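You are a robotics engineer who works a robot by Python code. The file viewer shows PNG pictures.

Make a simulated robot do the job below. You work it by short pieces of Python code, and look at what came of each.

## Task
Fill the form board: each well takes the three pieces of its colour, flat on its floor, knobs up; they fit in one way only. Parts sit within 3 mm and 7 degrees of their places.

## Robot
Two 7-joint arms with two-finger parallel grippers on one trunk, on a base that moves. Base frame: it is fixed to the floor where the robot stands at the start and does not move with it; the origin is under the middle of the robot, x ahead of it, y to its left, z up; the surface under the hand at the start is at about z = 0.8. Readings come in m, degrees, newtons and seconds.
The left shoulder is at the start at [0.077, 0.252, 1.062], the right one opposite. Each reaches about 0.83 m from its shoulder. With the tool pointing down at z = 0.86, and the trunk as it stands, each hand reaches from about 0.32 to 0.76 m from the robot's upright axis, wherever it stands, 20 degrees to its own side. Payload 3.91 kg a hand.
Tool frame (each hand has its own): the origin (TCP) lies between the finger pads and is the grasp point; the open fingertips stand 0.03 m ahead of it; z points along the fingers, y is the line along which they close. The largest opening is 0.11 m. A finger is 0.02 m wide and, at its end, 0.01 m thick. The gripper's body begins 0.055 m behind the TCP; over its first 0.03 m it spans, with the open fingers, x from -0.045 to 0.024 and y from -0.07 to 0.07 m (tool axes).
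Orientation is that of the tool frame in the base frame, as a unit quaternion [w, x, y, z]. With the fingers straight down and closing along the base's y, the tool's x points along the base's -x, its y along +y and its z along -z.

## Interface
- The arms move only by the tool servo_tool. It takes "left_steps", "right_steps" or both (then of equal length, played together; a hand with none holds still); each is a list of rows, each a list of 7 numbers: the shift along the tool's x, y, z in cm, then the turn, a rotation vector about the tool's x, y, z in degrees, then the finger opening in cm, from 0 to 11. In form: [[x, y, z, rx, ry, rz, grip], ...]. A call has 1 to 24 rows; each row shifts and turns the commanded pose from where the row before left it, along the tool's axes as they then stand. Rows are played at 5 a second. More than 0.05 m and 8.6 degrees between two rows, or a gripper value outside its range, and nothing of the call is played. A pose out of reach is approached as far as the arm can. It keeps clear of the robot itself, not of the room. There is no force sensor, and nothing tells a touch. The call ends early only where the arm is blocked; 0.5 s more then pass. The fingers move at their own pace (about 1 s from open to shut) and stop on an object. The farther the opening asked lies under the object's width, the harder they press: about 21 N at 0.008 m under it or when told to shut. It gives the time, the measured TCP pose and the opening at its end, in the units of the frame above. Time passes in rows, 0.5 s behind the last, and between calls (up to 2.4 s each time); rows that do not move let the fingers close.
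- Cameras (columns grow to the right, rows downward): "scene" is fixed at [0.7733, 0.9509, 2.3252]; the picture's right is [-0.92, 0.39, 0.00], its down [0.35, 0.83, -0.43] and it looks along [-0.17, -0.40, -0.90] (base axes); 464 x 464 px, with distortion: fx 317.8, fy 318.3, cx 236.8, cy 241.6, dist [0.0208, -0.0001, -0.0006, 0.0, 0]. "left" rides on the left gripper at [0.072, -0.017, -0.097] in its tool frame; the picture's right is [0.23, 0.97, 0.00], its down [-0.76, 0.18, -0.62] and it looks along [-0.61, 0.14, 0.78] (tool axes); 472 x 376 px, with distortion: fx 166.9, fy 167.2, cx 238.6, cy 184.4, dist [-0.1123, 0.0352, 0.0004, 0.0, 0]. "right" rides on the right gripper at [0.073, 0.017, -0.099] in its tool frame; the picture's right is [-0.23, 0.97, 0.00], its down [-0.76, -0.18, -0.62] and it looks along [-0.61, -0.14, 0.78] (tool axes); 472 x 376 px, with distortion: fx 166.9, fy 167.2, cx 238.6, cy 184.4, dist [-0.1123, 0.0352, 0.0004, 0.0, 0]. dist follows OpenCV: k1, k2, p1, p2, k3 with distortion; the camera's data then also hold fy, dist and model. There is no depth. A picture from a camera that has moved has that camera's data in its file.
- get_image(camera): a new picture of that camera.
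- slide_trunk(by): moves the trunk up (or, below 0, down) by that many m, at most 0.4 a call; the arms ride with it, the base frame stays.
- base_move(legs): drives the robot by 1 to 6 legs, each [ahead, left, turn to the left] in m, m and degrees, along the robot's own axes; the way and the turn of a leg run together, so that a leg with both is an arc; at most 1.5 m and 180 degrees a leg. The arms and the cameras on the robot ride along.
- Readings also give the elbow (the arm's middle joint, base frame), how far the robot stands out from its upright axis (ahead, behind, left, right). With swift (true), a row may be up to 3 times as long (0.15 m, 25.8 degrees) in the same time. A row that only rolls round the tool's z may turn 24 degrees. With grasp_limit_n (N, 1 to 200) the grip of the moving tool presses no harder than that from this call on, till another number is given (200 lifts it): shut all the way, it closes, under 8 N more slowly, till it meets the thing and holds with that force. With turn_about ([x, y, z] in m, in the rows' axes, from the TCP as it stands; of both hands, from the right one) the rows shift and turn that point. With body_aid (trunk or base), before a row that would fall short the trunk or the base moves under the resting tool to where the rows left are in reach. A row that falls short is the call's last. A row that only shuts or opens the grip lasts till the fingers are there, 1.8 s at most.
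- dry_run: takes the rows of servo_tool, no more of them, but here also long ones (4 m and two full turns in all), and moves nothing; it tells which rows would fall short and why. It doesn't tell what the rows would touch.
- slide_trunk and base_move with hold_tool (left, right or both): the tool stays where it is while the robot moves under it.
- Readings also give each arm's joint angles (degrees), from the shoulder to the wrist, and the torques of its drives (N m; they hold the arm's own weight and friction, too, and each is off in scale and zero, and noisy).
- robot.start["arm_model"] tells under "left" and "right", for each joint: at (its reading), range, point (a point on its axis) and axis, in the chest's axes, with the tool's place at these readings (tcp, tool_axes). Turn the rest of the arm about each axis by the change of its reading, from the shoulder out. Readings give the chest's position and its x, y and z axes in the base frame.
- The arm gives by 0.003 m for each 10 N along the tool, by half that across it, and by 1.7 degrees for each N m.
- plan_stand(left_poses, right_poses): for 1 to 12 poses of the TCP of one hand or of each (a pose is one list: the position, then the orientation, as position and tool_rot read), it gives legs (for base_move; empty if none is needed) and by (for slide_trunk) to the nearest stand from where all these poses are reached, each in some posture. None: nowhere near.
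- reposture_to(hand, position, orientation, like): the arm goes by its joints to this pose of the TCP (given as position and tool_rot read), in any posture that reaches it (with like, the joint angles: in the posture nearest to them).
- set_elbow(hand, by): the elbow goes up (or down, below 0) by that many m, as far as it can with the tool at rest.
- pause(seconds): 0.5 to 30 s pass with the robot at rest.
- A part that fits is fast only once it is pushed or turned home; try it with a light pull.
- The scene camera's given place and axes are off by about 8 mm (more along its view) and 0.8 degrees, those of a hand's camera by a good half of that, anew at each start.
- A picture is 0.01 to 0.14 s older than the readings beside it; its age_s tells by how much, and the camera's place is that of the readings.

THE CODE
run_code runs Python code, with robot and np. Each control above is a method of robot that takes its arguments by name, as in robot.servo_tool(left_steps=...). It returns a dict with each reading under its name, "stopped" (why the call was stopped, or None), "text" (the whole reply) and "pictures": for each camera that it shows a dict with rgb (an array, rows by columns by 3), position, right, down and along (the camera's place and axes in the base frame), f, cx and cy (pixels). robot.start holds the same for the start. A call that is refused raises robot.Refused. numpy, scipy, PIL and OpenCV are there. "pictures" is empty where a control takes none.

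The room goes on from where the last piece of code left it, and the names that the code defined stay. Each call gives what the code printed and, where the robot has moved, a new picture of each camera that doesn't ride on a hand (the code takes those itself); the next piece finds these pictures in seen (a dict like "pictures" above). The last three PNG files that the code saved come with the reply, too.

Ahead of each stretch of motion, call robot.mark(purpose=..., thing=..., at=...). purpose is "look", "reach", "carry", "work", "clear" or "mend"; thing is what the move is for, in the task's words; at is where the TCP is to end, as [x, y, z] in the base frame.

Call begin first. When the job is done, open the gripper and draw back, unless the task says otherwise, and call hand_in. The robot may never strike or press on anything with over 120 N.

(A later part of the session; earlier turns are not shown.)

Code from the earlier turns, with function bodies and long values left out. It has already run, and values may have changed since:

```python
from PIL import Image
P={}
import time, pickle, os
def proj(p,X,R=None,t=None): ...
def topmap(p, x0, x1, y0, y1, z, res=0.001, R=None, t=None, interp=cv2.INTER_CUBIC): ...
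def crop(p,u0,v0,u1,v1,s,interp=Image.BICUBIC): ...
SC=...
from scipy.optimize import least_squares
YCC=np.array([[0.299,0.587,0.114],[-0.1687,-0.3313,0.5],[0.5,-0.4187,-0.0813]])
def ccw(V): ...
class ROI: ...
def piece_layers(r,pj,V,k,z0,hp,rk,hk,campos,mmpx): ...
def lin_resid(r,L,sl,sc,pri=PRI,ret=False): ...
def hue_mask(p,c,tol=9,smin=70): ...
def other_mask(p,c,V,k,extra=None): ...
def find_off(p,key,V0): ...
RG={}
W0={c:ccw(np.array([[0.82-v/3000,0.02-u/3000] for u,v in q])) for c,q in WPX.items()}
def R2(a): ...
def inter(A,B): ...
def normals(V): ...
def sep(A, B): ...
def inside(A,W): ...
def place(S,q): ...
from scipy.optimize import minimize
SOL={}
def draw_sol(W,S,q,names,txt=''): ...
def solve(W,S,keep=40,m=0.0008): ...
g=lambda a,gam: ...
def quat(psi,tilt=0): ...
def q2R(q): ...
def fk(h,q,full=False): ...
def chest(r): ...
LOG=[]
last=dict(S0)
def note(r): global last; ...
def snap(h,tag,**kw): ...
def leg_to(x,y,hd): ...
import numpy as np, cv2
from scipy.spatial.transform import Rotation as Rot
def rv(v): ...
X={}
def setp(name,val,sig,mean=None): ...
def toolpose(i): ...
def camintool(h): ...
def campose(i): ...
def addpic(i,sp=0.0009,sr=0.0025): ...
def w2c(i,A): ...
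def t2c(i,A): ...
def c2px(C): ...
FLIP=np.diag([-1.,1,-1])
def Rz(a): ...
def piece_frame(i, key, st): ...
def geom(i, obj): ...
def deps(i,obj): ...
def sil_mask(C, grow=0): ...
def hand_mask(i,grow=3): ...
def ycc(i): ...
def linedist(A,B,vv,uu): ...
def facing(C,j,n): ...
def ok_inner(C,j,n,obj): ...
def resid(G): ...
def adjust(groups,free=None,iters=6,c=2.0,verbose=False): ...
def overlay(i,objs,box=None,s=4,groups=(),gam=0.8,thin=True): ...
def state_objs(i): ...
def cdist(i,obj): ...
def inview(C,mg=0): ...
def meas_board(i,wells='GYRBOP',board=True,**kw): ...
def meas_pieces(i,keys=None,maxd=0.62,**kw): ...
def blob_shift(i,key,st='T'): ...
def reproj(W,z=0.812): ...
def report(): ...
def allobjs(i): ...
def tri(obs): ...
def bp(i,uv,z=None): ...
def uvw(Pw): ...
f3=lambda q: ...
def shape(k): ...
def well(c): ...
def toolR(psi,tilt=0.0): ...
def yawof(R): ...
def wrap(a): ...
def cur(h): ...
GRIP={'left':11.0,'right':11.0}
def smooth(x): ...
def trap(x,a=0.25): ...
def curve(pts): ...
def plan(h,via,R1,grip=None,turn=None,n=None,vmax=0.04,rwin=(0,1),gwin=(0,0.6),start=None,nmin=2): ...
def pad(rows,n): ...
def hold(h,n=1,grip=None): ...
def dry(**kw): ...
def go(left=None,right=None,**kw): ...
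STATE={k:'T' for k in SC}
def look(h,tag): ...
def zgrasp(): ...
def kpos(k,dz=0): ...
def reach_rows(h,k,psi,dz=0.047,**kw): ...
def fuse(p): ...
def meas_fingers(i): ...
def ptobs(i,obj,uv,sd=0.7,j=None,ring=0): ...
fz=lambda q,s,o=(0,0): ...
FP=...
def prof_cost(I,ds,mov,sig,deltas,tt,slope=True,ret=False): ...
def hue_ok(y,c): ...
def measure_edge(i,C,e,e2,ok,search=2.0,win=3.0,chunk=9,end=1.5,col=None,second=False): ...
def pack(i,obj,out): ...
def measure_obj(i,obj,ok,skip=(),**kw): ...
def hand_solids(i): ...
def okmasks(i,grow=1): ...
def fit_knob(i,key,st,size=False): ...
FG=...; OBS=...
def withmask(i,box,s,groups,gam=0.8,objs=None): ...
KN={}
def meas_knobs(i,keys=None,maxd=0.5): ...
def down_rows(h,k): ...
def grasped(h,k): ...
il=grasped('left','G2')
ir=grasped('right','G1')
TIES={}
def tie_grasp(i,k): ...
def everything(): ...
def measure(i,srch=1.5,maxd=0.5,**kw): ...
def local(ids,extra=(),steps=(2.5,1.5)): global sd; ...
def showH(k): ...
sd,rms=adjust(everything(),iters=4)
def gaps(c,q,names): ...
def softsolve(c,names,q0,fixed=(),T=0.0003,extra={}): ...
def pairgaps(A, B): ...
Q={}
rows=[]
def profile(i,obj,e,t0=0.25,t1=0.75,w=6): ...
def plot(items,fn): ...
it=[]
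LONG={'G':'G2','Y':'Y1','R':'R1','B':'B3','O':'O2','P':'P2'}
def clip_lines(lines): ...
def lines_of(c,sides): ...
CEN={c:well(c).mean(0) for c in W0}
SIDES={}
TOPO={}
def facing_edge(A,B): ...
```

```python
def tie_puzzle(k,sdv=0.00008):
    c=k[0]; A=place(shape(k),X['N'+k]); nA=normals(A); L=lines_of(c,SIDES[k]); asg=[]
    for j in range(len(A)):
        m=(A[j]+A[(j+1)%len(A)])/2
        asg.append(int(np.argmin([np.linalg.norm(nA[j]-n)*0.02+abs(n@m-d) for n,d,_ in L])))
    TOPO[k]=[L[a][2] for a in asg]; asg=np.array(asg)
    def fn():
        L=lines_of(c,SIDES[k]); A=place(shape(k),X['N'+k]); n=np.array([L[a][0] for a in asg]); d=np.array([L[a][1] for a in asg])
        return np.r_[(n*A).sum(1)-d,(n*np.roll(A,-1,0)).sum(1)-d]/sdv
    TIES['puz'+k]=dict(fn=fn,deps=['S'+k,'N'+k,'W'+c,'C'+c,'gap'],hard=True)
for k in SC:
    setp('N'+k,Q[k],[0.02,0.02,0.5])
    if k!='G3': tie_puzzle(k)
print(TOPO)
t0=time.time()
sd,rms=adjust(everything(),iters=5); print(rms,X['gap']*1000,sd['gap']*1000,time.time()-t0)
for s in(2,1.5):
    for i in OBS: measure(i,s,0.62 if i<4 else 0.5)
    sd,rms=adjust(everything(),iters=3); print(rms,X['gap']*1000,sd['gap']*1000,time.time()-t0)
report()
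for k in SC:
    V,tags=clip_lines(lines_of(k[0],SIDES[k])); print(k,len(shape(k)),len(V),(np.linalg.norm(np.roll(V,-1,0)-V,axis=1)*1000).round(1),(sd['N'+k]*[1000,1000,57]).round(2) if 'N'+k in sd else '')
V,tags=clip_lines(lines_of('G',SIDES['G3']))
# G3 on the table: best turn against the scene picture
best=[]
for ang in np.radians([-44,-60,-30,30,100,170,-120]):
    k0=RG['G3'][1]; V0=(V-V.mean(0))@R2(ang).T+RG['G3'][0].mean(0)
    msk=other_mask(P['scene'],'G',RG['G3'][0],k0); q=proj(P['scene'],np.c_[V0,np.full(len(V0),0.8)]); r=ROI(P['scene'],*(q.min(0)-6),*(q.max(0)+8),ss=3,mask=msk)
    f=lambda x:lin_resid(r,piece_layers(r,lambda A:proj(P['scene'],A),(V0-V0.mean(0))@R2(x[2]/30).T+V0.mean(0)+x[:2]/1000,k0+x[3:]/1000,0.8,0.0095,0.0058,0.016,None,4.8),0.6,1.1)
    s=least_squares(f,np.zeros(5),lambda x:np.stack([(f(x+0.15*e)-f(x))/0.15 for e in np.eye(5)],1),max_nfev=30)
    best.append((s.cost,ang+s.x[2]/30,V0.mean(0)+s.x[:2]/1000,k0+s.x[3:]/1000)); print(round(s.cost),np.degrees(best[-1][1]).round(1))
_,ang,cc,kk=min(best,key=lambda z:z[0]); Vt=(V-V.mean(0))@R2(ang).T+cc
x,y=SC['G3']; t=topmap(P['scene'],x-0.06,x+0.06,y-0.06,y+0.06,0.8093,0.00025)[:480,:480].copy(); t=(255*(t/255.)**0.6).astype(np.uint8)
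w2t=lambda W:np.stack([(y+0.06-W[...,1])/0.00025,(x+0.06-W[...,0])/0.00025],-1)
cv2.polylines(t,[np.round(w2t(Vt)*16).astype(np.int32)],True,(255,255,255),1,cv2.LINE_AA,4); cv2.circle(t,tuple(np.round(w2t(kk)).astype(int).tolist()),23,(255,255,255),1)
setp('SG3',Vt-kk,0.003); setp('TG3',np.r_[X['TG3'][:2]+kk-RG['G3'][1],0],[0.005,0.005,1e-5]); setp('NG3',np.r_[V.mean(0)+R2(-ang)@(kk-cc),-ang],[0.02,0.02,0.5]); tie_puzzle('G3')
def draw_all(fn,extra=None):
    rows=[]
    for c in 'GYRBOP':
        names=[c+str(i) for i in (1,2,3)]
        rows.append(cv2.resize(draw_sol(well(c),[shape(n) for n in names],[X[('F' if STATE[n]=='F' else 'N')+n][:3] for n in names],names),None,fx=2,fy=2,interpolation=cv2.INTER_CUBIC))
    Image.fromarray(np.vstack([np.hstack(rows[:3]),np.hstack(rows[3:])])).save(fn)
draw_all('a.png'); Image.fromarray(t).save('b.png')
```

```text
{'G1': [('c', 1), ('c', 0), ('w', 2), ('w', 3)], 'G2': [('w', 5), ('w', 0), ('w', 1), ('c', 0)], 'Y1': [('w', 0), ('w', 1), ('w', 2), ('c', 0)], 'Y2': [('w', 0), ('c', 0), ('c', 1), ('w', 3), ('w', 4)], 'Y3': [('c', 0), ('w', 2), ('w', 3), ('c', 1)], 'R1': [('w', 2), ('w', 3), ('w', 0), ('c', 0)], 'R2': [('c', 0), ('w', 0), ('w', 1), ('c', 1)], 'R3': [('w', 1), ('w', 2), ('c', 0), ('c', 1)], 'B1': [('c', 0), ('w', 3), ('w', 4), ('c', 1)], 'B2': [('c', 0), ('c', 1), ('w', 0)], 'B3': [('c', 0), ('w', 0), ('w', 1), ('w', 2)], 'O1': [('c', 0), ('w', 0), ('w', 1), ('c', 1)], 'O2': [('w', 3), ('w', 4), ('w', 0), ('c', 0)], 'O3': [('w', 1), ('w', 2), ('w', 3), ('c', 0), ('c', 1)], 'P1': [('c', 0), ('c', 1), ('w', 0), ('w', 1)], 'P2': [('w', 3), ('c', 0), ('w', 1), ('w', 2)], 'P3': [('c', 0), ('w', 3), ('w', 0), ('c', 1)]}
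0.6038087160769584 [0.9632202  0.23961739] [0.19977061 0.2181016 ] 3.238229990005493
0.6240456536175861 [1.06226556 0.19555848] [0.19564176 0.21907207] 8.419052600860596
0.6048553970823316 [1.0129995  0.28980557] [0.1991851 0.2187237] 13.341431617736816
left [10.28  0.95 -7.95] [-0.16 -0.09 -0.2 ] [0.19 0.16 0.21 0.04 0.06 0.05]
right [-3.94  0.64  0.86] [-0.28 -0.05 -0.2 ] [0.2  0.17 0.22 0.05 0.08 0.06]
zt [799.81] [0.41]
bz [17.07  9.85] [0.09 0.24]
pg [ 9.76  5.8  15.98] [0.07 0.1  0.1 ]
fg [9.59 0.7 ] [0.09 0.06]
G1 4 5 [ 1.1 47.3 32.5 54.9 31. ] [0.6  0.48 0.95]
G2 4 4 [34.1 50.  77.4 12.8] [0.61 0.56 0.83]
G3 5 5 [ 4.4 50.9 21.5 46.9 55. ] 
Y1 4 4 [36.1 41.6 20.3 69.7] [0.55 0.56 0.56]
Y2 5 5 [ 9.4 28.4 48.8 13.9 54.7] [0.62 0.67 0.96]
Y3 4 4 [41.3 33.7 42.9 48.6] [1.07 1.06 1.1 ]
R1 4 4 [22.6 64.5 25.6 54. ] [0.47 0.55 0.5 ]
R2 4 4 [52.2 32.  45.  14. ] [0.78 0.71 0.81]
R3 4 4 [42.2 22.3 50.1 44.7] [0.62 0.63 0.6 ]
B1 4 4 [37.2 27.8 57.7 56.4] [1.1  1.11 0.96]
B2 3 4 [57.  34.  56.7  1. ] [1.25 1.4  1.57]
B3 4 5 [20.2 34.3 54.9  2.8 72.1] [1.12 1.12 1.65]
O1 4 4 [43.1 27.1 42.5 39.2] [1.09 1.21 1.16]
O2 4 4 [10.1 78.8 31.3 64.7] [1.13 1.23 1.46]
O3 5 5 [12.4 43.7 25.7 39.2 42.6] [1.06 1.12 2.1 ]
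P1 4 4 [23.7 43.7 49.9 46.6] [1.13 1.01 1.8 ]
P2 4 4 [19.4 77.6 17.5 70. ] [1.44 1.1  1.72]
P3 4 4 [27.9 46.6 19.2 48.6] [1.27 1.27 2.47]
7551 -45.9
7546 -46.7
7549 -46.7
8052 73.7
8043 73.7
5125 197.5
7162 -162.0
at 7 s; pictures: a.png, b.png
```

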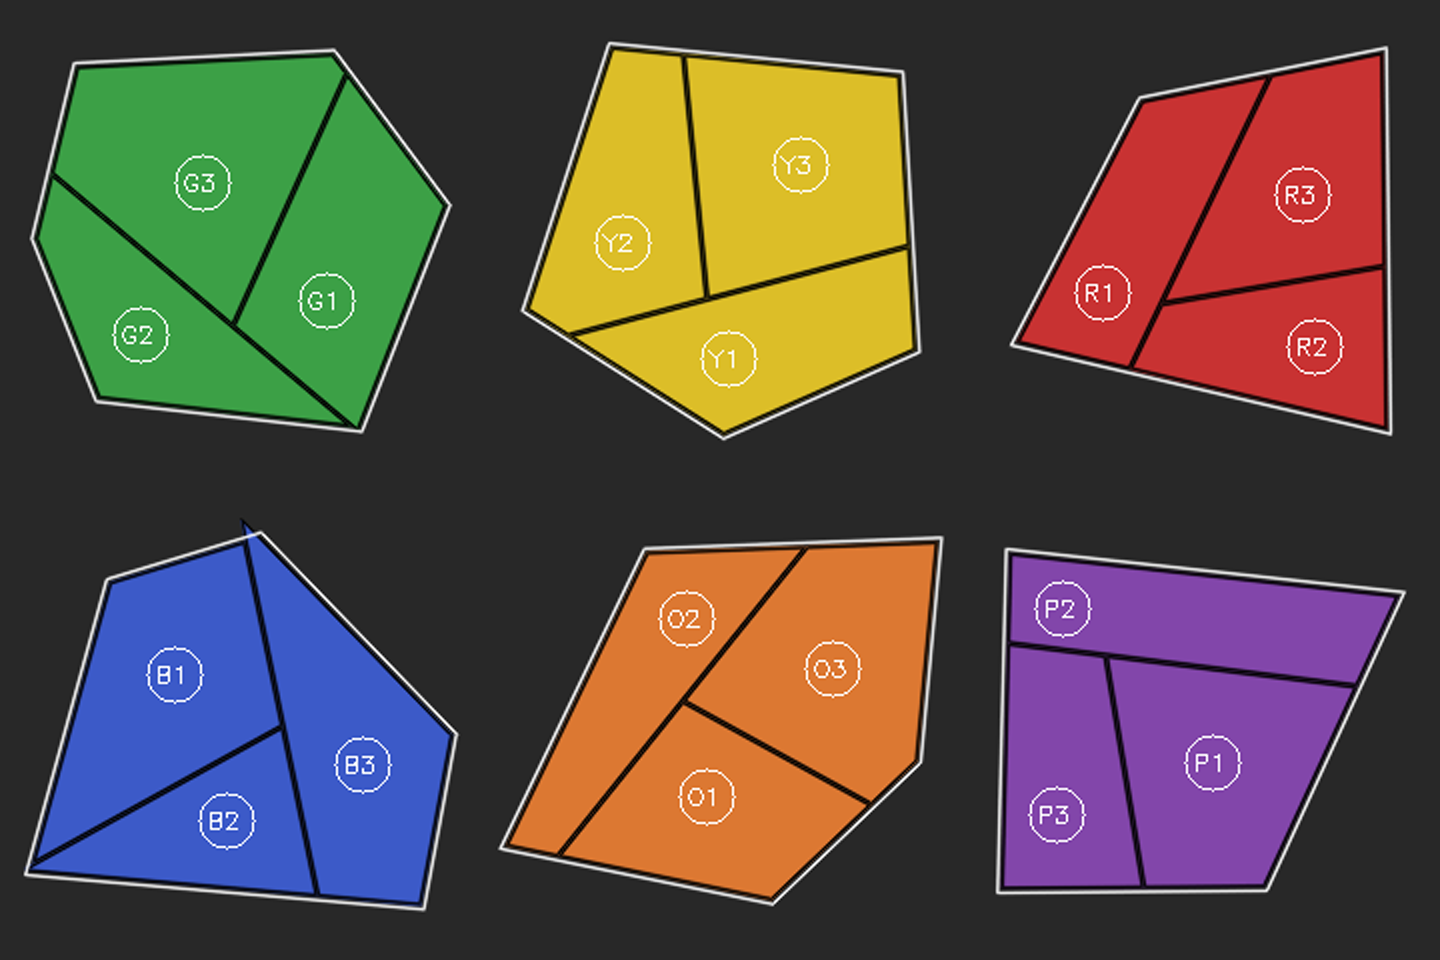

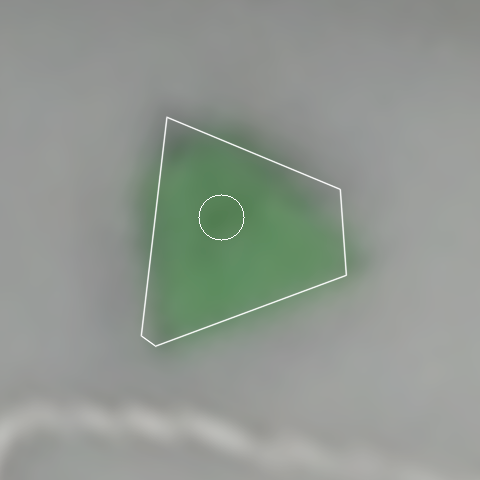

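```python
acc=[]
for _ in range(10):
    p=robot.get_image(camera='scene')['pictures']['scene']; a=p['rgb'].astype(float); acc.append(a/a[330:440,215:300].mean((0,1))*130)
SA=dict(p); SA['rgb']=np.clip(np.mean(acc,0),0,255).astype(np.float32)
x,y=SC['G3']; t=topmap(SA,x-0.06,x+0.06,y-0.06,y+0.06,0.8093,0.00025)[:480,:480]
Y=t@YCC.T; gch=t[...,1]-(t[...,0]+t[...,2])/2
ims=[np.clip(t*1.4,0,255),np.repeat(np.clip(gch/gch.max()*255,0,255)[...,None],3,2),np.repeat(np.clip((t[...,0]-30)*2.2,0,255)[...,None],3,2)]
cs,_=cv2.findContours((gch>gch.max()*0.45).astype(np.uint8),cv2.RETR_LIST,cv2.CHAIN_APPROX_NONE)
ims=[np.ascontiguousarray(i_.astype(np.uint8)) for i_ in ims]; cv2.drawContours(ims[1],cs,-1,(255,0,0),1)
uv=proj(SA,np.array([x,y,0.8])).astype(int)
raw=np.array(crop(np.clip(SA['rgb']*1.4,0,255).astype(np.uint8),uv[0]-12,uv[1]-12,uv[0]+12,uv[1]+12,20,Image.NEAREST))
Image.fromarray(np.vstack([np.hstack(ims),np.hstack([raw,raw*0,raw*0])])).save('a.png')
for n in('G1','G2'):
    S=shape(n); e=np.roll(S,-1,0)-S; a=np.degrees(np.arctan2(e[:,1],e[:,0])); print(n,(np.linalg.norm(e,axis=1)*1000).round(1),(180-wrap(a-np.roll(a,1))).round(1))
S=well('G'); e=np.roll(S,-1,0)-S; a=np.degrees(np.arctan2(e[:,1],e[:,0])); print((np.linalg.norm(e,axis=1)*1000).round(1),(180-wrap(a-np.roll(a,1))).round(1))
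```

```text
G1 [54.9 32.1 48.  32.5] [ 60.9 105.8  71.2 122. ]
G2 [12.9 34.1 50.  77.4] [ 63.4 145.  118.   33.6]
[35.  53.5 48.6 38.7 52.2 36.1] [145.  118.  104.8 122.  123.9 106.4]
at 7 s; pictures: a.png
```

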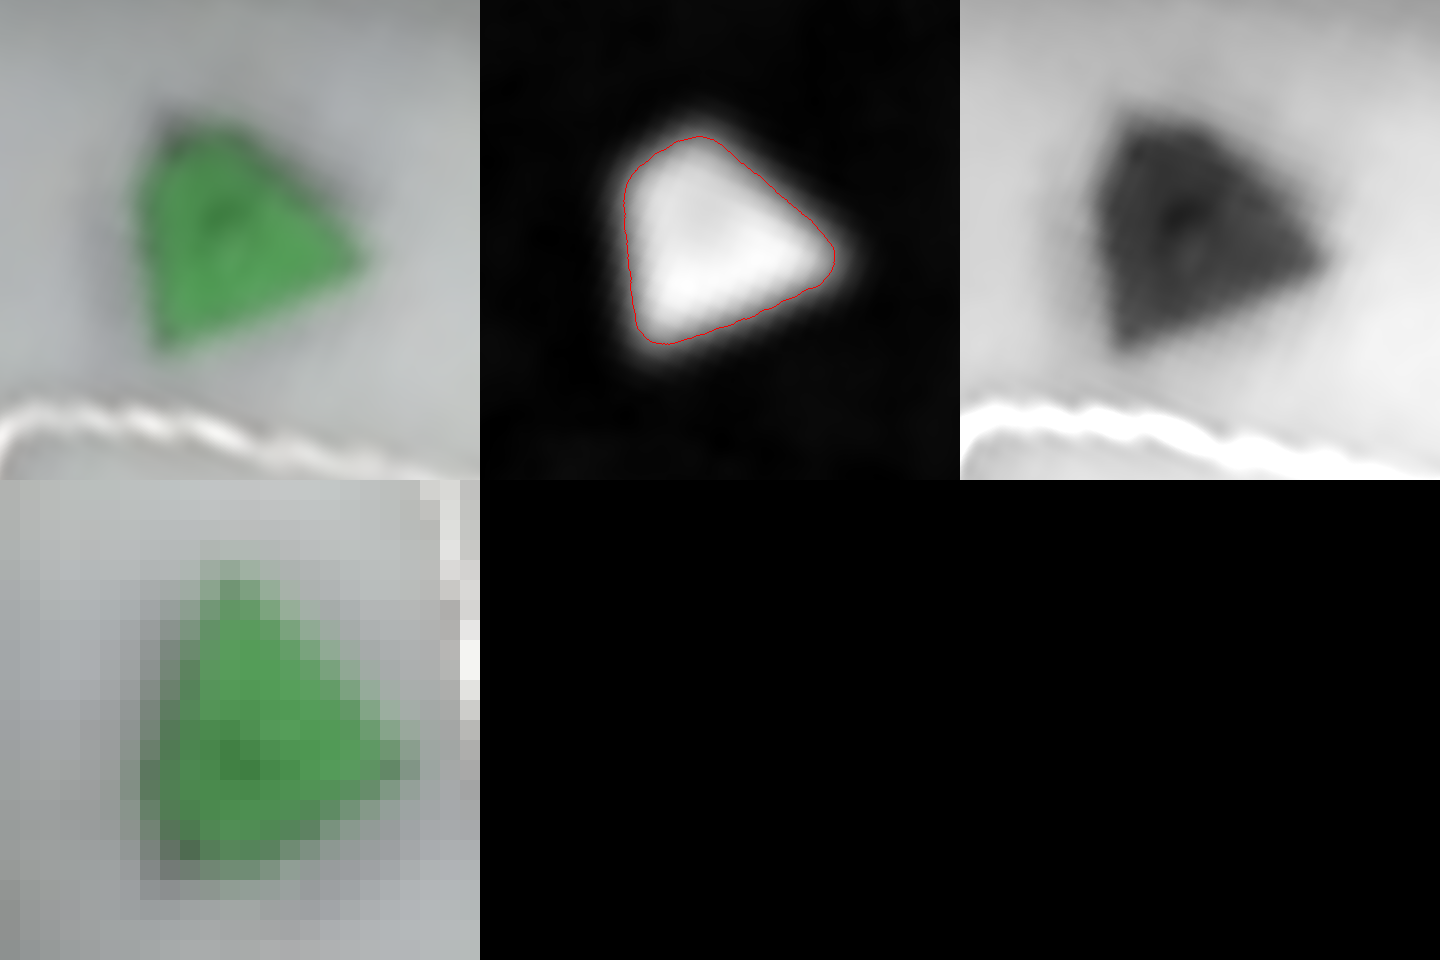

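```python
obs=np.array([(372,260),(220,125),(138,180),(165,355)],float); obs=np.c_[x+0.06-obs[:,1]*0.00025,y+0.06-obs[:,0]*0.00025]
V,tags=clip_lines(lines_of('G',SIDES['G3'])); src_=np.array([(V[0]+V[1])/2,V[2],V[3],V[4]])
a_,b_=src_-src_.mean(0),obs-obs.mean(0); ang=np.arctan2((a_[:,0]*b_[:,1]-a_[:,1]*b_[:,0]).sum(),(a_*b_).sum()); print(np.degrees(ang),((a_@R2(ang).T-b_)*1000).round(1))
kk=np.array([x+0.06-232*0.00025,y+0.06-228*0.00025]); Vt=(V-src_.mean(0))@R2(ang).T+obs.mean(0)
setp('SG3',Vt-kk,0.003); setp('TG3',np.r_[kk+[-0.002,-0.0125],0],[0.005,0.005,1e-5]); setp('NG3',np.r_[src_.mean(0)+R2(-ang)@(kk-obs.mean(0)),-ang],[0.02,0.02,0.5]); tie_puzzle('G3'); print(TOPO['G3'],X['NG3'])
def floorz(): return X['zt'][0]+X['bz'][1]
def tool_for(k,q,dz):
    v=X['H'+k]; Rh=rv([v[4],v[5],0])@FLIP@Rz(v[3]); R=Rz(q[2])@Rh.T
    return R,np.r_[q[:2],floorz()+dz]-R@v[:3]
def carry_rows(h,k,turn,dz=0.03,lift=0.06,**kw):
    R0,p0=cur(h); R1,e=tool_for(k,X['N'+k],dz); zt=max(p0[2]+lift,e[2]+0.02)
    via=[np.r_[p0[:2],p0[2]+0.035],np.r_[p0[:2]+(e[:2]-p0[:2])*0.12,zt+0.005],np.r_[e[:2]+(p0[:2]-e[:2])*0.12,zt+0.005],e]
    print('to',e.round(4),'yaw',round(yawof(R1),1),'uv',uvw(e).round(3))
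    return plan(h,via,R1,turn=turn,rwin=kw.pop('rwin',(0.1,0.97)),**kw)
Rr=carry_rows('right','G1',-117); print(len(Rr),dry(right=Rr))
```

```text
-42.20763570713111 [[-0.6  0.4]
 [ 0.1  1.5]
 [ 1.7 -1.2]
 [-1.1 -0.7]]
[('w', 3), ('w', 4), ('w', 5), ('c', 0), ('c', 1)] [ 0.73093081 -0.07098766  0.73666221]
to [ 0.7009 -0.1012  0.8821] yaw -125.6 uv [0.708 0.013 0.882]
18 every row is in reach
at 7 s; pictures: scene
```

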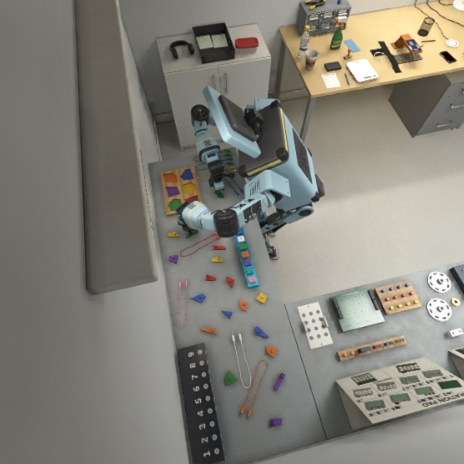

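```python
robot.mark(purpose='carry',thing='green piece',at=tool_for('G1',X['NG1'],0)[1].round(3).tolist())
go(right=Rr)
i=look('right','over G1')
Image.fromarray(overlay(i,allobjs(i),(0,0,472,260),3)).save('a.png')
```

```text
right rows 18 t 10.4 pos [0.7018, -0.1019, 0.8804] yaw -125.7 w 0.0104 q [126.1, -13.7, -98.3, 47.0, -80.7, 86.1, -15.0] elbow [0.4446, -0.2729, 1.085] chest [0.1859, -0.0206, 1.0782]
["right joints allow a turn about the tool's z of: [10.0, -150.0]"]
at 10 s; pictures: scene, a.png
```

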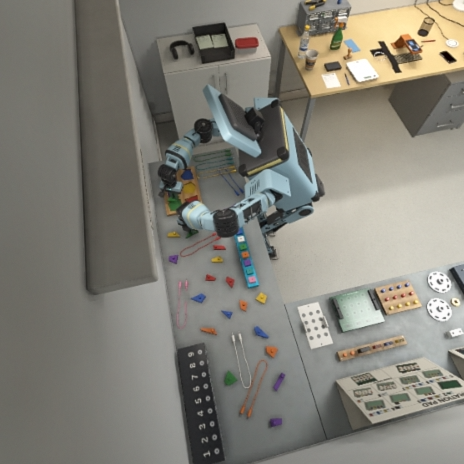

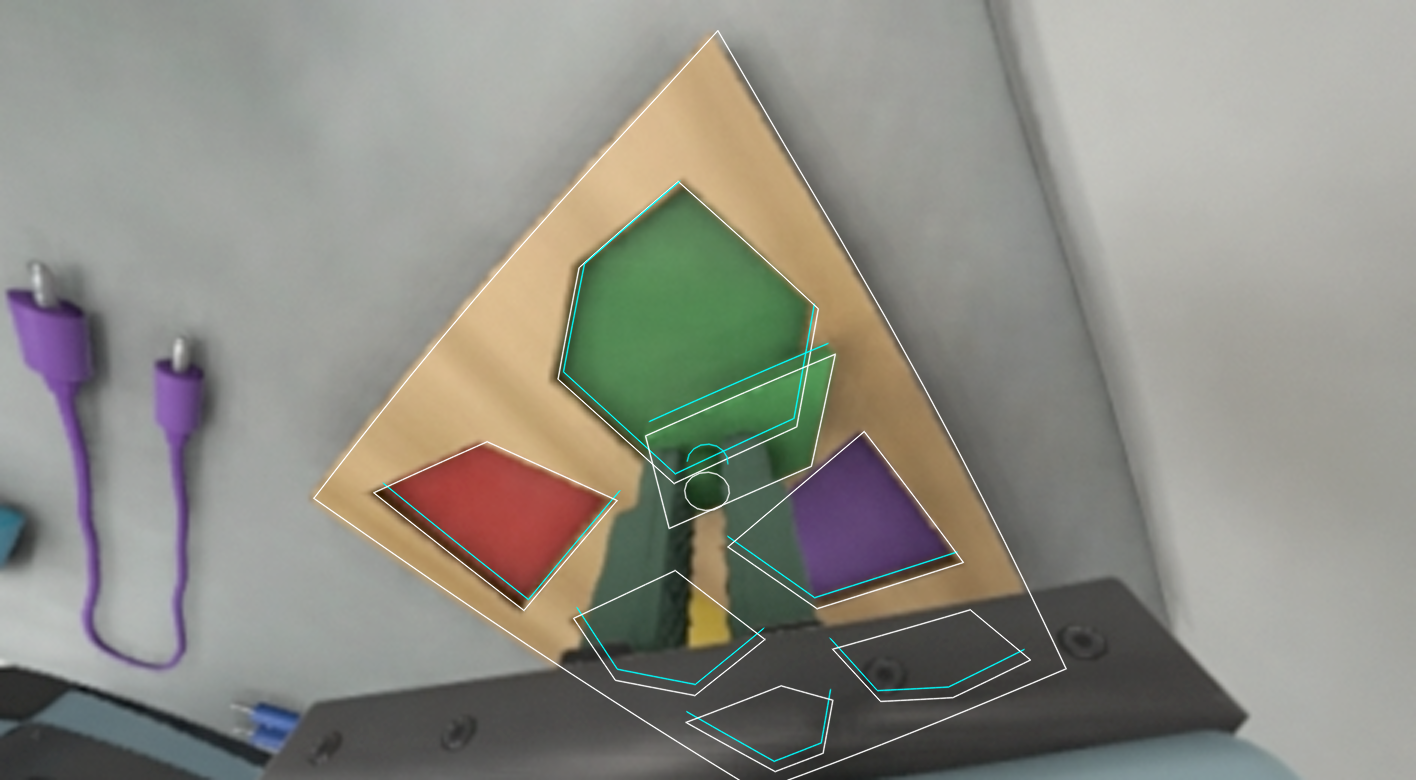

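```python
def meas_pieces(i,keys=None,maxd=0.62,**kw):
    hm,sol=okmasks(i); out=[]
    for k,(a,b,st) in sol.items():
        if (keys is not None and k not in keys) or (keys is None and st[0]=='F') or cdist(i,('piece',k,st))>maxd: continue
        bad=hm|b
        for k2,(a2,b2,st2) in sol.items():
            if k2!=k and (st[0]!='H'): bad=bad|a2|b2
        if st[0]=='H':
            for c in W0:
                C=geom(i,('well',c))
                if inview(C,60): bad=bad|(sil_mask(C,3) if c==k[0] else sil_mask(C,3)&~cv2.erode(sil_mask(C[len(C)//2:]).astype(np.uint8),np.ones((7,7),np.uint8)).astype(bool))
        G=measure_obj(i,('piece',k,st),~bad,**kw)
        if G: out.append(G)
    return out
local([i])
for s in(1.5,1.5):
    measure(i,s); sd,rms=adjust(everything(),iters=3)
print(rms,X['gap']*1000,sd['gap']*1000); report(); showH('G1')
for j in OBS: print(j,(X['pose%d'%j][:3]*1000).round(1),np.degrees(X['pose%d'%j][3:]).round(2))
print(X['NG1'],sd['NG1'])
Image.fromarray(overlay(i,allobjs(i),(100,40,340,220),6,OBS[i])).save('a.png')
crop(LOG[i],170,50,290,180,10).save('b.png')
```

```text
pic 10 over G1 n 94 rms 1.09 dev [ 0.8  -1.13  0.18] [-0.09 -0.31  0.1 ] sd [0.08 0.09 0.08]
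0.6368554798417521 [0.55340988 0.7779684 ] [0.15074014 0.17326678]
left [10.26  0.98 -8.  ] [-0.15 -0.07 -0.2 ] [0.18 0.16 0.21 0.04 0.06 0.05]
right [-3.98  0.52  0.78] [-0.32 -0.02 -0.23] [0.19 0.16 0.21 0.05 0.07 0.06]
zt [799.91] [0.38]
bz [17.04 10.44] [0.09 0.15]
pg [ 9.76  5.8  15.98] [0.07 0.1  0.1 ]
fg [9.6  0.71] [0.09 0.06]
HG1 [ 1.44  0.   42.34] [5.2  0.06 0.1 ] sd [0.32 0.25 0.64] [0.24 0.19 0.2 ]
0 [0.2 0.7 0.8] [-0.07  0.04  0.03]
1 [ 0.6 -0.   0.2] [ 0.01 -0.02  0.06]
2 [0.7 0.8 0.6] [-0.1   0.01  0.06]
3 [ 0.9 -0.7  0.2] [-0.08 -0.02  0.01]
4 [ 0.3 -0.7 -0.5] [ 0.03 -0.    0.04]
5 [ 1.1 -0.5 -0.9] [0.   0.08 0.  ]
8 [ 0.1 -0.9 -0.2] [-0.   -0.03  0.06]
9 [ 0.4 -0.  -0.6] [-0.02 -0.02 -0.  ]
10 [ 0.6 -1.   0.2] [-0.07 -0.21  0.07]
[ 0.70142309 -0.10050585 -2.11430419] [0.00052172 0.00043287 0.00933602]
at 10 s; pictures: a.png, b.png
```

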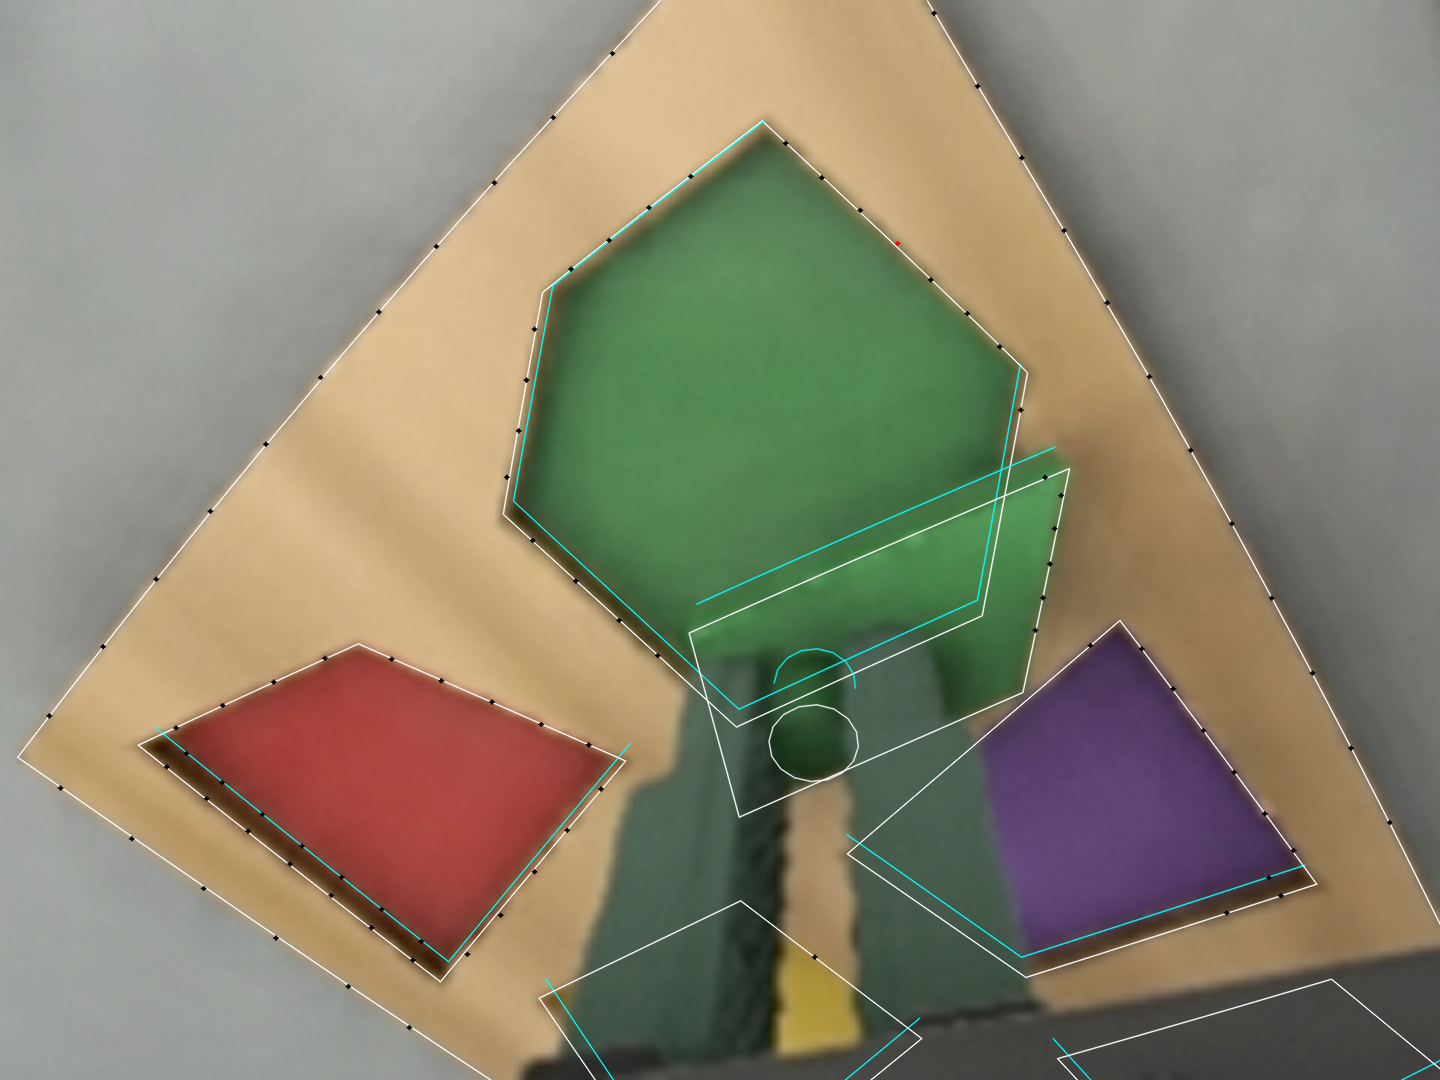

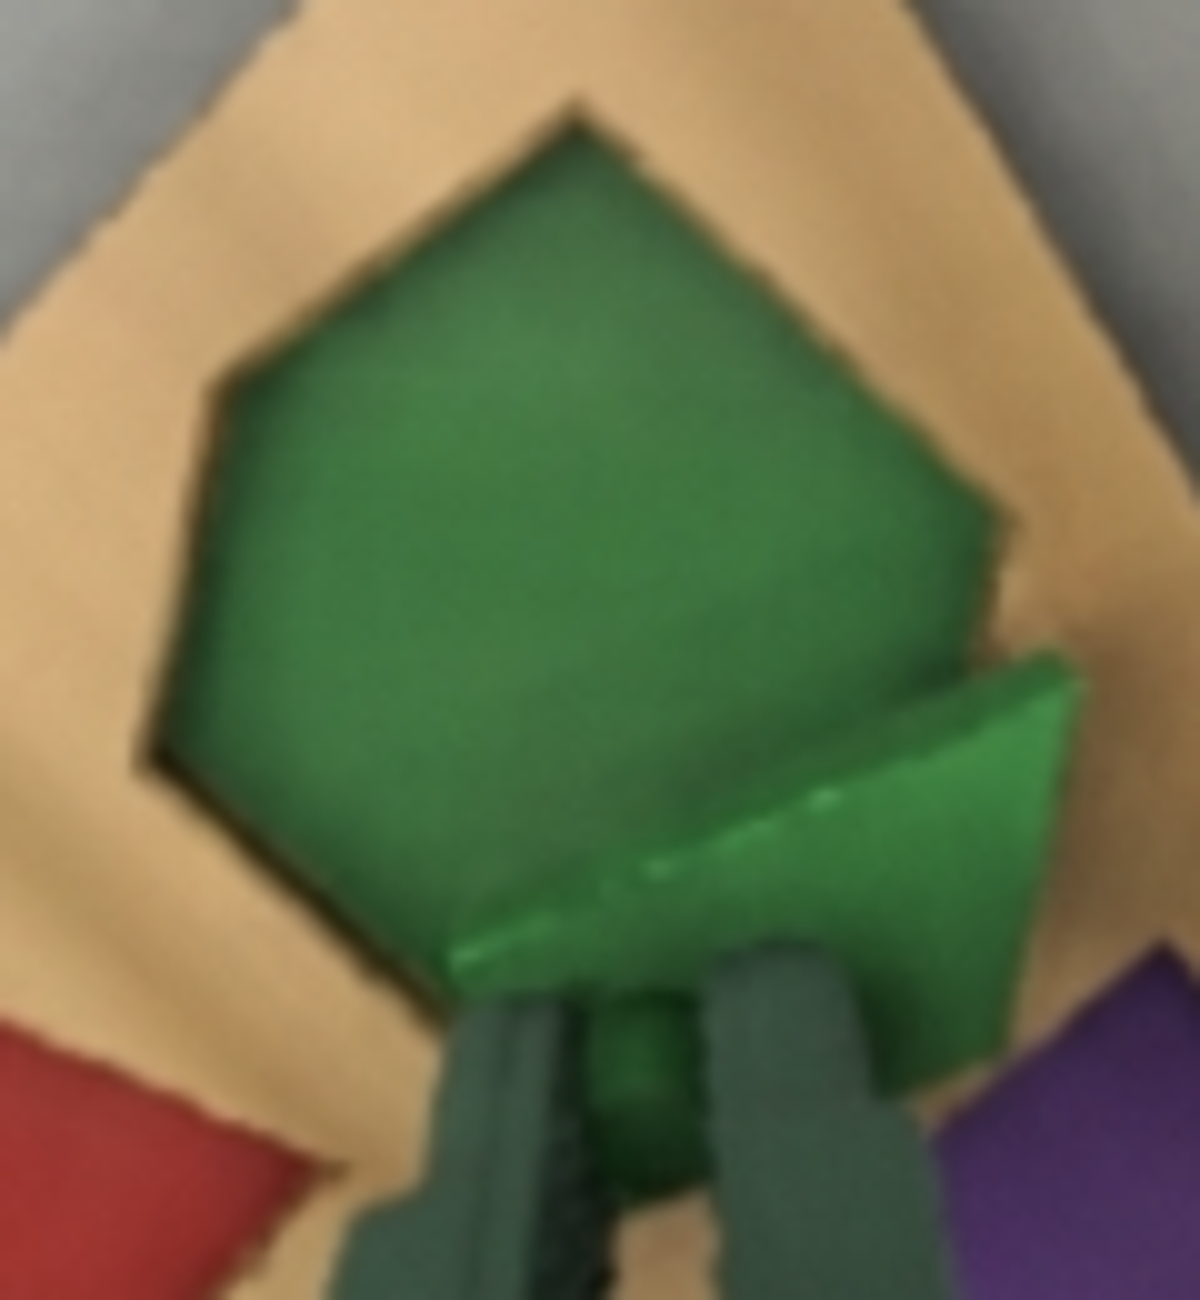

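```python
def rows_through(h,poses,grips=None,start=None):
    Rp,pp=cur(h) if start is None else start; out=[]
    for j,(R,p) in enumerate(poses):
        out.append([*((p-pp)@Rp*100),*np.degrees(Rot.from_matrix(Rp.T@R).as_rotvec()),GRIP[h] if grips is None else grips[j]]); Rp,pp=R,p
    return np.array(out)
def names_of(c): return [c+str(j) for j in(1,2,3)]
def clearances(k,q):
    c=k[0]; A=place(shape(k),q); w=inside(A,well(c)).min(1)*1000
    return w,{n:sep(A,place(shape(n),X['F'+n][:3]))*1000 for n in names_of(c) if STATE[n]=='F' and n!=k}
def showclear(k,q,txt=''):
    w,o=clearances(k,q); print(txt,k,'walls',w[w<5].round(2),'pieces',{n:round(float(v),2) for n,v in o.items()})
def entry_pose(k,q,cap=0.002):
    # the pose near q with the most room round it
    c=k[0]; W=well(c); O=[place(shape(n),X['F'+n][:3]) for n in names_of(c) if STATE[n]=='F' and n!=k]; T=0.00025
    def f(x):
        A=place(shape(k),q+x*[1e-3,1e-3,0.03]); r=np.concatenate([inside(A,W).ravel()]+[pairgaps(A,o) for o in O]+[[cap]]); m=r.min()
        return (-m+T*np.log(np.exp(-(r-m)/T).sum()))*1000+0.02*(x[:2]@x[:2])+0.2*x[2]**2
    return q+minimize(f,np.zeros(3),method='BFGS').x*[1e-3,1e-3,0.03]
def target_pose(k,bias=0.00035):
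    c=k[0]; names=names_of(c); fixed=[n for n in names if STATE[n]=='F' and n!=k]
    q0=[X[('F' if n in fixed else 'N')+n][:3] for n in names]
    q=softsolve(c,names,q0,fixed,extra={k:bias if len(fixed)<2 else 0,**{n:-bias for n in names if n!=k and n not in fixed}})
    return q[names.index(k)]
TGT={}
def insert_rows(h,k,q,qe):
    R0,p0=cur(h); Re,pe=tool_for(k,qe,0); Rt,pt=tool_for(k,q,0); z0=p0[2]-pe[2]; up=np.array([0,0,1.])
    print('first correction',((pe-p0)[:2]*1000).round(2),'yaw %.2f'%wrap(yawof(Re)-yawof(R0)),'height %.1f'%(z0*1000))
    ps=[]
    if z0>0.02: ps+=[(Re,pe+up*(z0-0.007)),(Re,pe+up*0.014)]
    if z0>0.0125: ps+=[(Re,pe+up*0.010)]
    else: ps+=[(Re,pe+up*(z0-0.0005))]
    ps+=[(Re,pe+up*0.0065),(Re,pe+up*0.003),(Rt,pt+up*0.0012),(Rt,pt-up*0.0002)]
    TGT[h]=ps[-1]; return rows_through(h,ps)
def reached(h,i):
    R,t=toolpose(i); print('miss',((t-TGT[h][1])*1000).round(2),np.degrees(Rot.from_matrix(R@TGT[h][0].T).as_rotvec()).round(2))
def held_pose(i,k):
    R,t=toolpose(i); v=X['H'+k]; Rp=R@rv([v[4],v[5],0])@FLIP@Rz(v[3]); pw=t+R@v[:3]
    return np.r_[pw[:2],np.arctan2(Rp[1,0],Rp[0,0])],pw[2]-floorz()
q=target_pose('G1'); qe=entry_pose('G1',q); showclear('G1',X['NG1'],'nominal'); showclear('G1',q,'target'); showclear('G1',qe,'entry'); print(q-X['NG1'],qe-q)
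rows=insert_rows('right','G1',q,qe); print(rows.round(3))
```

```text
nominal G1 walls [0.68 0.56 0.54] pieces {}
target G1 walls [0.8  0.54 0.53] pieces {}
entry G1 walls [2.27 4.38 2.31 4.02] pieces {}
[8.76194201e-05 4.09489193e-05 4.03487950e-03] [0.00185782 0.00356215 0.00752819]
first correction [-0.5  4.3] yaw -0.11 height 28.3
[[ 0.321 -0.293  0.699  0.129 -0.112  0.106  0.   ]
 [ 0.001 -0.001  0.734  0.     0.     0.     0.   ]
 [ 0.001 -0.     0.4    0.     0.     0.     0.   ]
 [ 0.001 -0.     0.35   0.     0.     0.     0.   ]
 [ 0.001 -0.     0.35   0.     0.     0.     0.   ]
 [-0.397  0.056  0.181  0.001 -0.     0.431  0.   ]
 [ 0.    -0.     0.14   0.     0.     0.     0.   ]]
at 10 s; pictures: none, as the robot has not moved
```

```python
def entry_pose(k,q,cap=0.0018):
    c=k[0]; W=well(c); O=[place(shape(n),X['F'+n][:3]) for n in names_of(c) if STATE[n]=='F' and n!=k]; T=0.0002
    def f(x):
        A=place(shape(k),q+x*[1e-3,1e-3,0.03]); r=np.concatenate([inside(A,W).ravel()]+[pairgaps(A,o) for o in O]+[[cap]]); m=r.min()
        return (-m+T*np.log(np.exp(-(r-m)/T).sum()))*1000+0.06*(x[:2]@x[:2])+0.2*x[2]**2
    return q+minimize(f,np.zeros(3),method='BFGS').x*[1e-3,1e-3,0.03]
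qe=entry_pose('G1',q); showclear('G1',qe,'entry')
rows=insert_rows('right','G1',q,qe)
go(right=rows)
i=look('right','in G1'); local([i]); reached('right',i)
qq,dz=held_pose(i,'G1'); showclear('G1',qq,'now'); print('dz',dz*1000,(qq-q)*[1000,1000,57.3])
print([ (G['obj'],resid(G).round(1)) for G in OBS[i] if G['obj'][0]=='piece'])
Image.fromarray(overlay(i,allobjs(i),(150,30,320,200),8,OBS[i])).save('a.png')
crop(LOG[i],170,50,290,180,10).save('b.png')
```

```text
entry G1 walls [1.72 2.81 1.72 4.8 ] pieces {}
first correction [-1.25  3.  ] yaw 0.11 height 28.3
right rows 7 t 12.2 pos [0.6991, -0.1009, 0.8546] yaw -126.1 w 0.0104 q [121.6, -12.9, -95.0, 48.2, -86.9, 86.1, -13.5] elbow [0.4467, -0.275, 1.0639] chest [0.1852, -0.0195, 1.0794]
["right joints allow a turn about the tool's z of: [180.0, -150.0]"]
pic 11 in G1 n 96 rms 1.01 dev [ 0.35 -0.92 -1.21] [-0.   -0.1   0.14] sd [0.05 0.06 0.05]
miss [-0.37 -0.16  1.54] [ 0.12 -0.17  0.12]
now G1 walls [0.58 0.34 0.62] pieces {}
dz 1.3479967587943786 [-0.24636218 -0.07015442  0.11734471]
[]
at 12 s; pictures: scene, a.png, b.png
```

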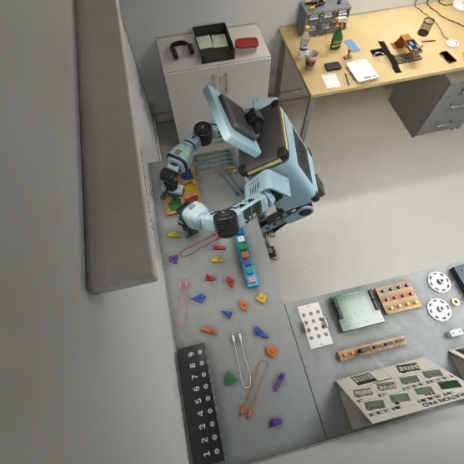

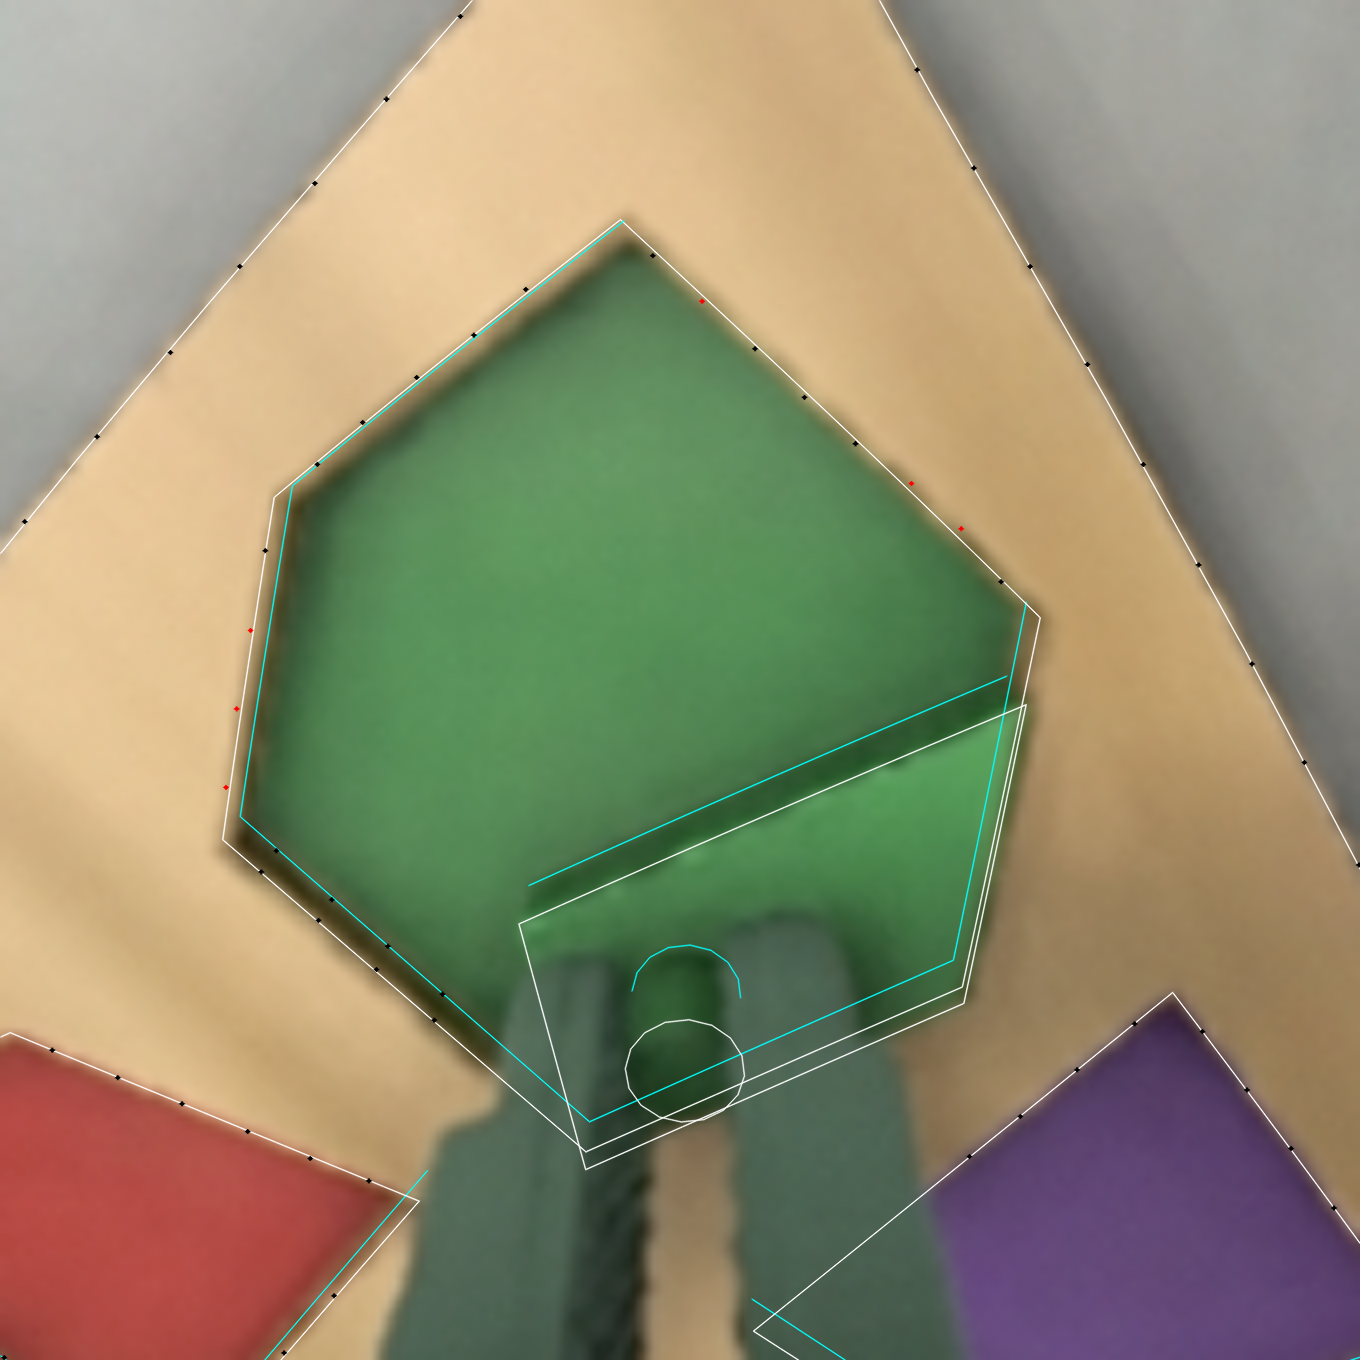

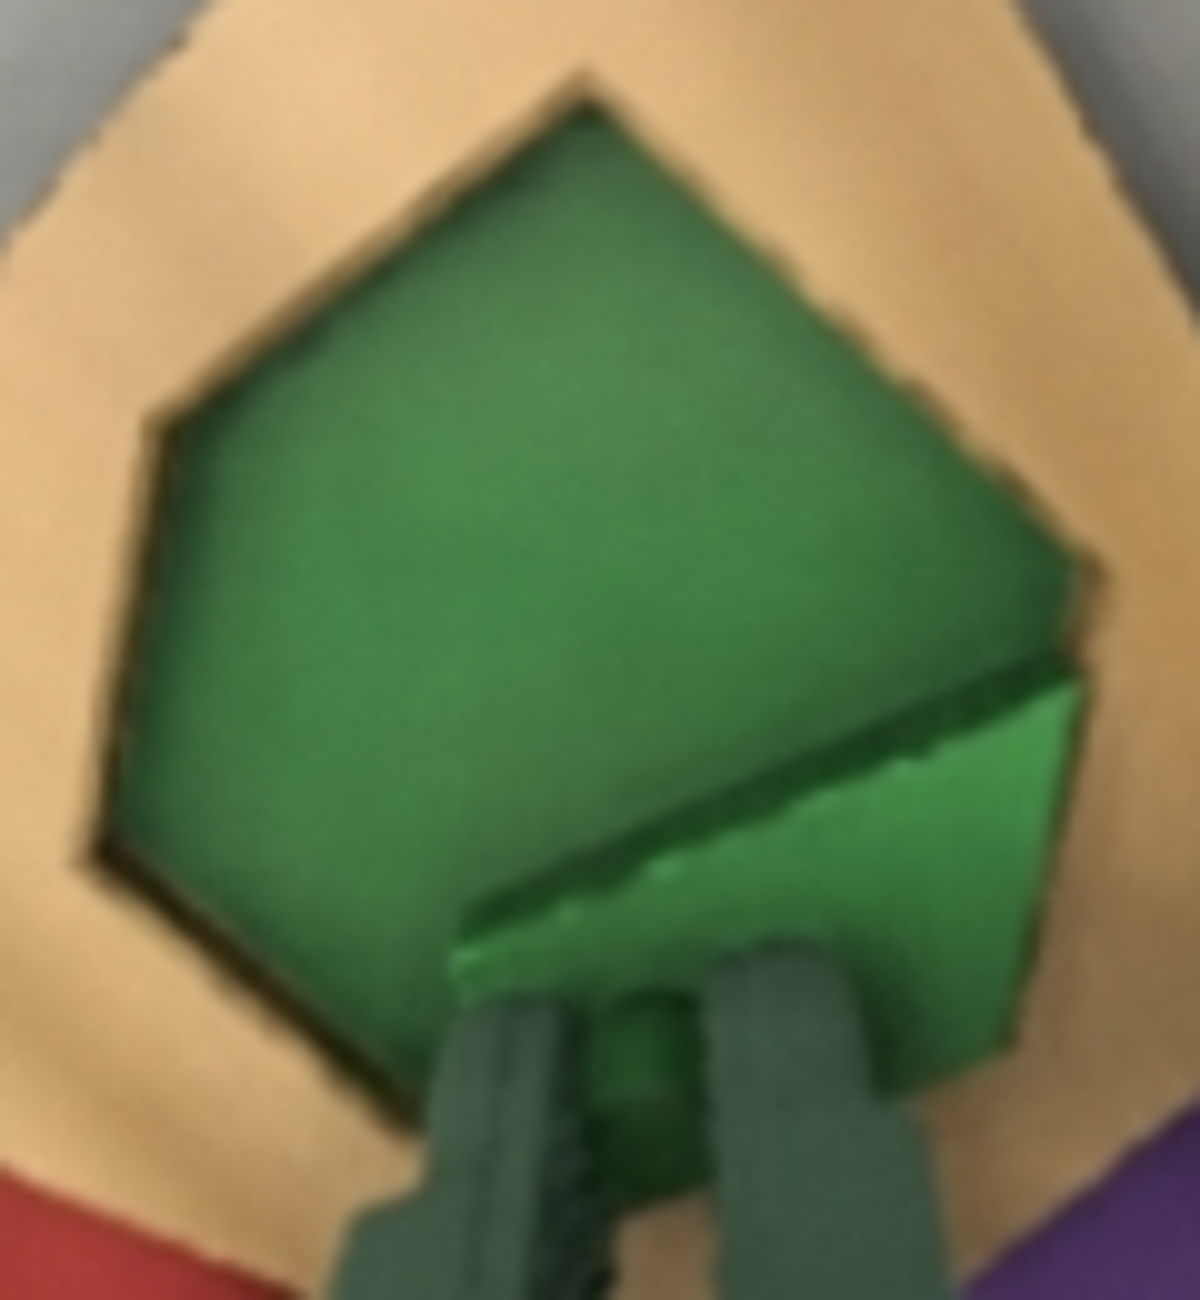

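```python
def plot2(items,fn):
    ims=[]
    for ttl,(d,I),marks in items:
        im=np.full((300,360,3),255,np.uint8); cv2.line(im,(180,0),(180,300),(0,0,0),1)
        for m in marks: cv2.line(im,(int(180+22*m),0),(int(180+22*m),300),(0,200,200),1)
        for k in range(-8,9): cv2.line(im,(180+22*k,290),(180+22*k,300),(0,0,0),1)
        for x,y in zip(d,I):
            cv2.circle(im,(int(180+22*x),int(290-1.4*y[0])),2,(0,0,0),-1); cv2.circle(im,(int(180+22*x),int(200-2.5*y[2])),2,(255,0,0),-1); cv2.circle(im,(int(180+22*x),int(200-2.5*y[1])),2,(0,0,255),-1)
        cv2.putText(im,ttl,(3,14),0,0.45,(0,0,255),1); ims.append(im)
    while len(ims)%4: ims.append(ims[0]*0+255)
    Image.fromarray(np.vstack([np.hstack(ims[k:k+4]) for k in range(0,len(ims),4)])).save(fn)
it=[]
for i_,c,js in[(11,'G',(4,5,0,1)),(10,'G',(4,5,0,1)),(11,'R',(0,1,2,3)),(10,'R',(0,1,2,3))]:
    obj=('well',c); C=geom(i_,obj); n=len(C)//2
    for j in js:
        m=c2px((C[n+j]+C[n+(j+1)%n])/2); a,b=c2px(C[j]),c2px(C[(j+1)%n]); nr=np.array([-(b-a)[1],(b-a)[0]]); nr/=np.linalg.norm(nr)
        mm=c2px((C[j]+C[(j+1)%n])/2); nr*=np.sign(nr@(mm-c2px(C[:n].mean(0))))
        W=well(c); mw=(W[j]+W[(j+1)%n])/2; sc=(c2px(w2c(i_,np.r_[mw+normals(W)[j]*0.001,X['zt'][0]+X['bz'][0]]))-mm)@nr
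        it.append(('%d %s e%d px/mm %.2f'%(i_,c,j,sc),profile(i_,obj,(j,(j+1)%n),0.25,0.65,8),[(m-mm)@nr]))
plot2(it,'a.png')
R,t=campose(11); im=topmap(LOG[11],0.57,0.78,-0.16,-0.01,X['zt'][0]+0.016,0.00015,R,t); Image.fromarray((255*(im/255.)**0.7).astype(np.uint8)).save('b.png')
print(last['right_joint torques'])
```

```text
[18.02, -0.55, 4.61, 0.09, -0.07, 0.1, -0.04]
at 12 s; pictures: a.png, b.png
```

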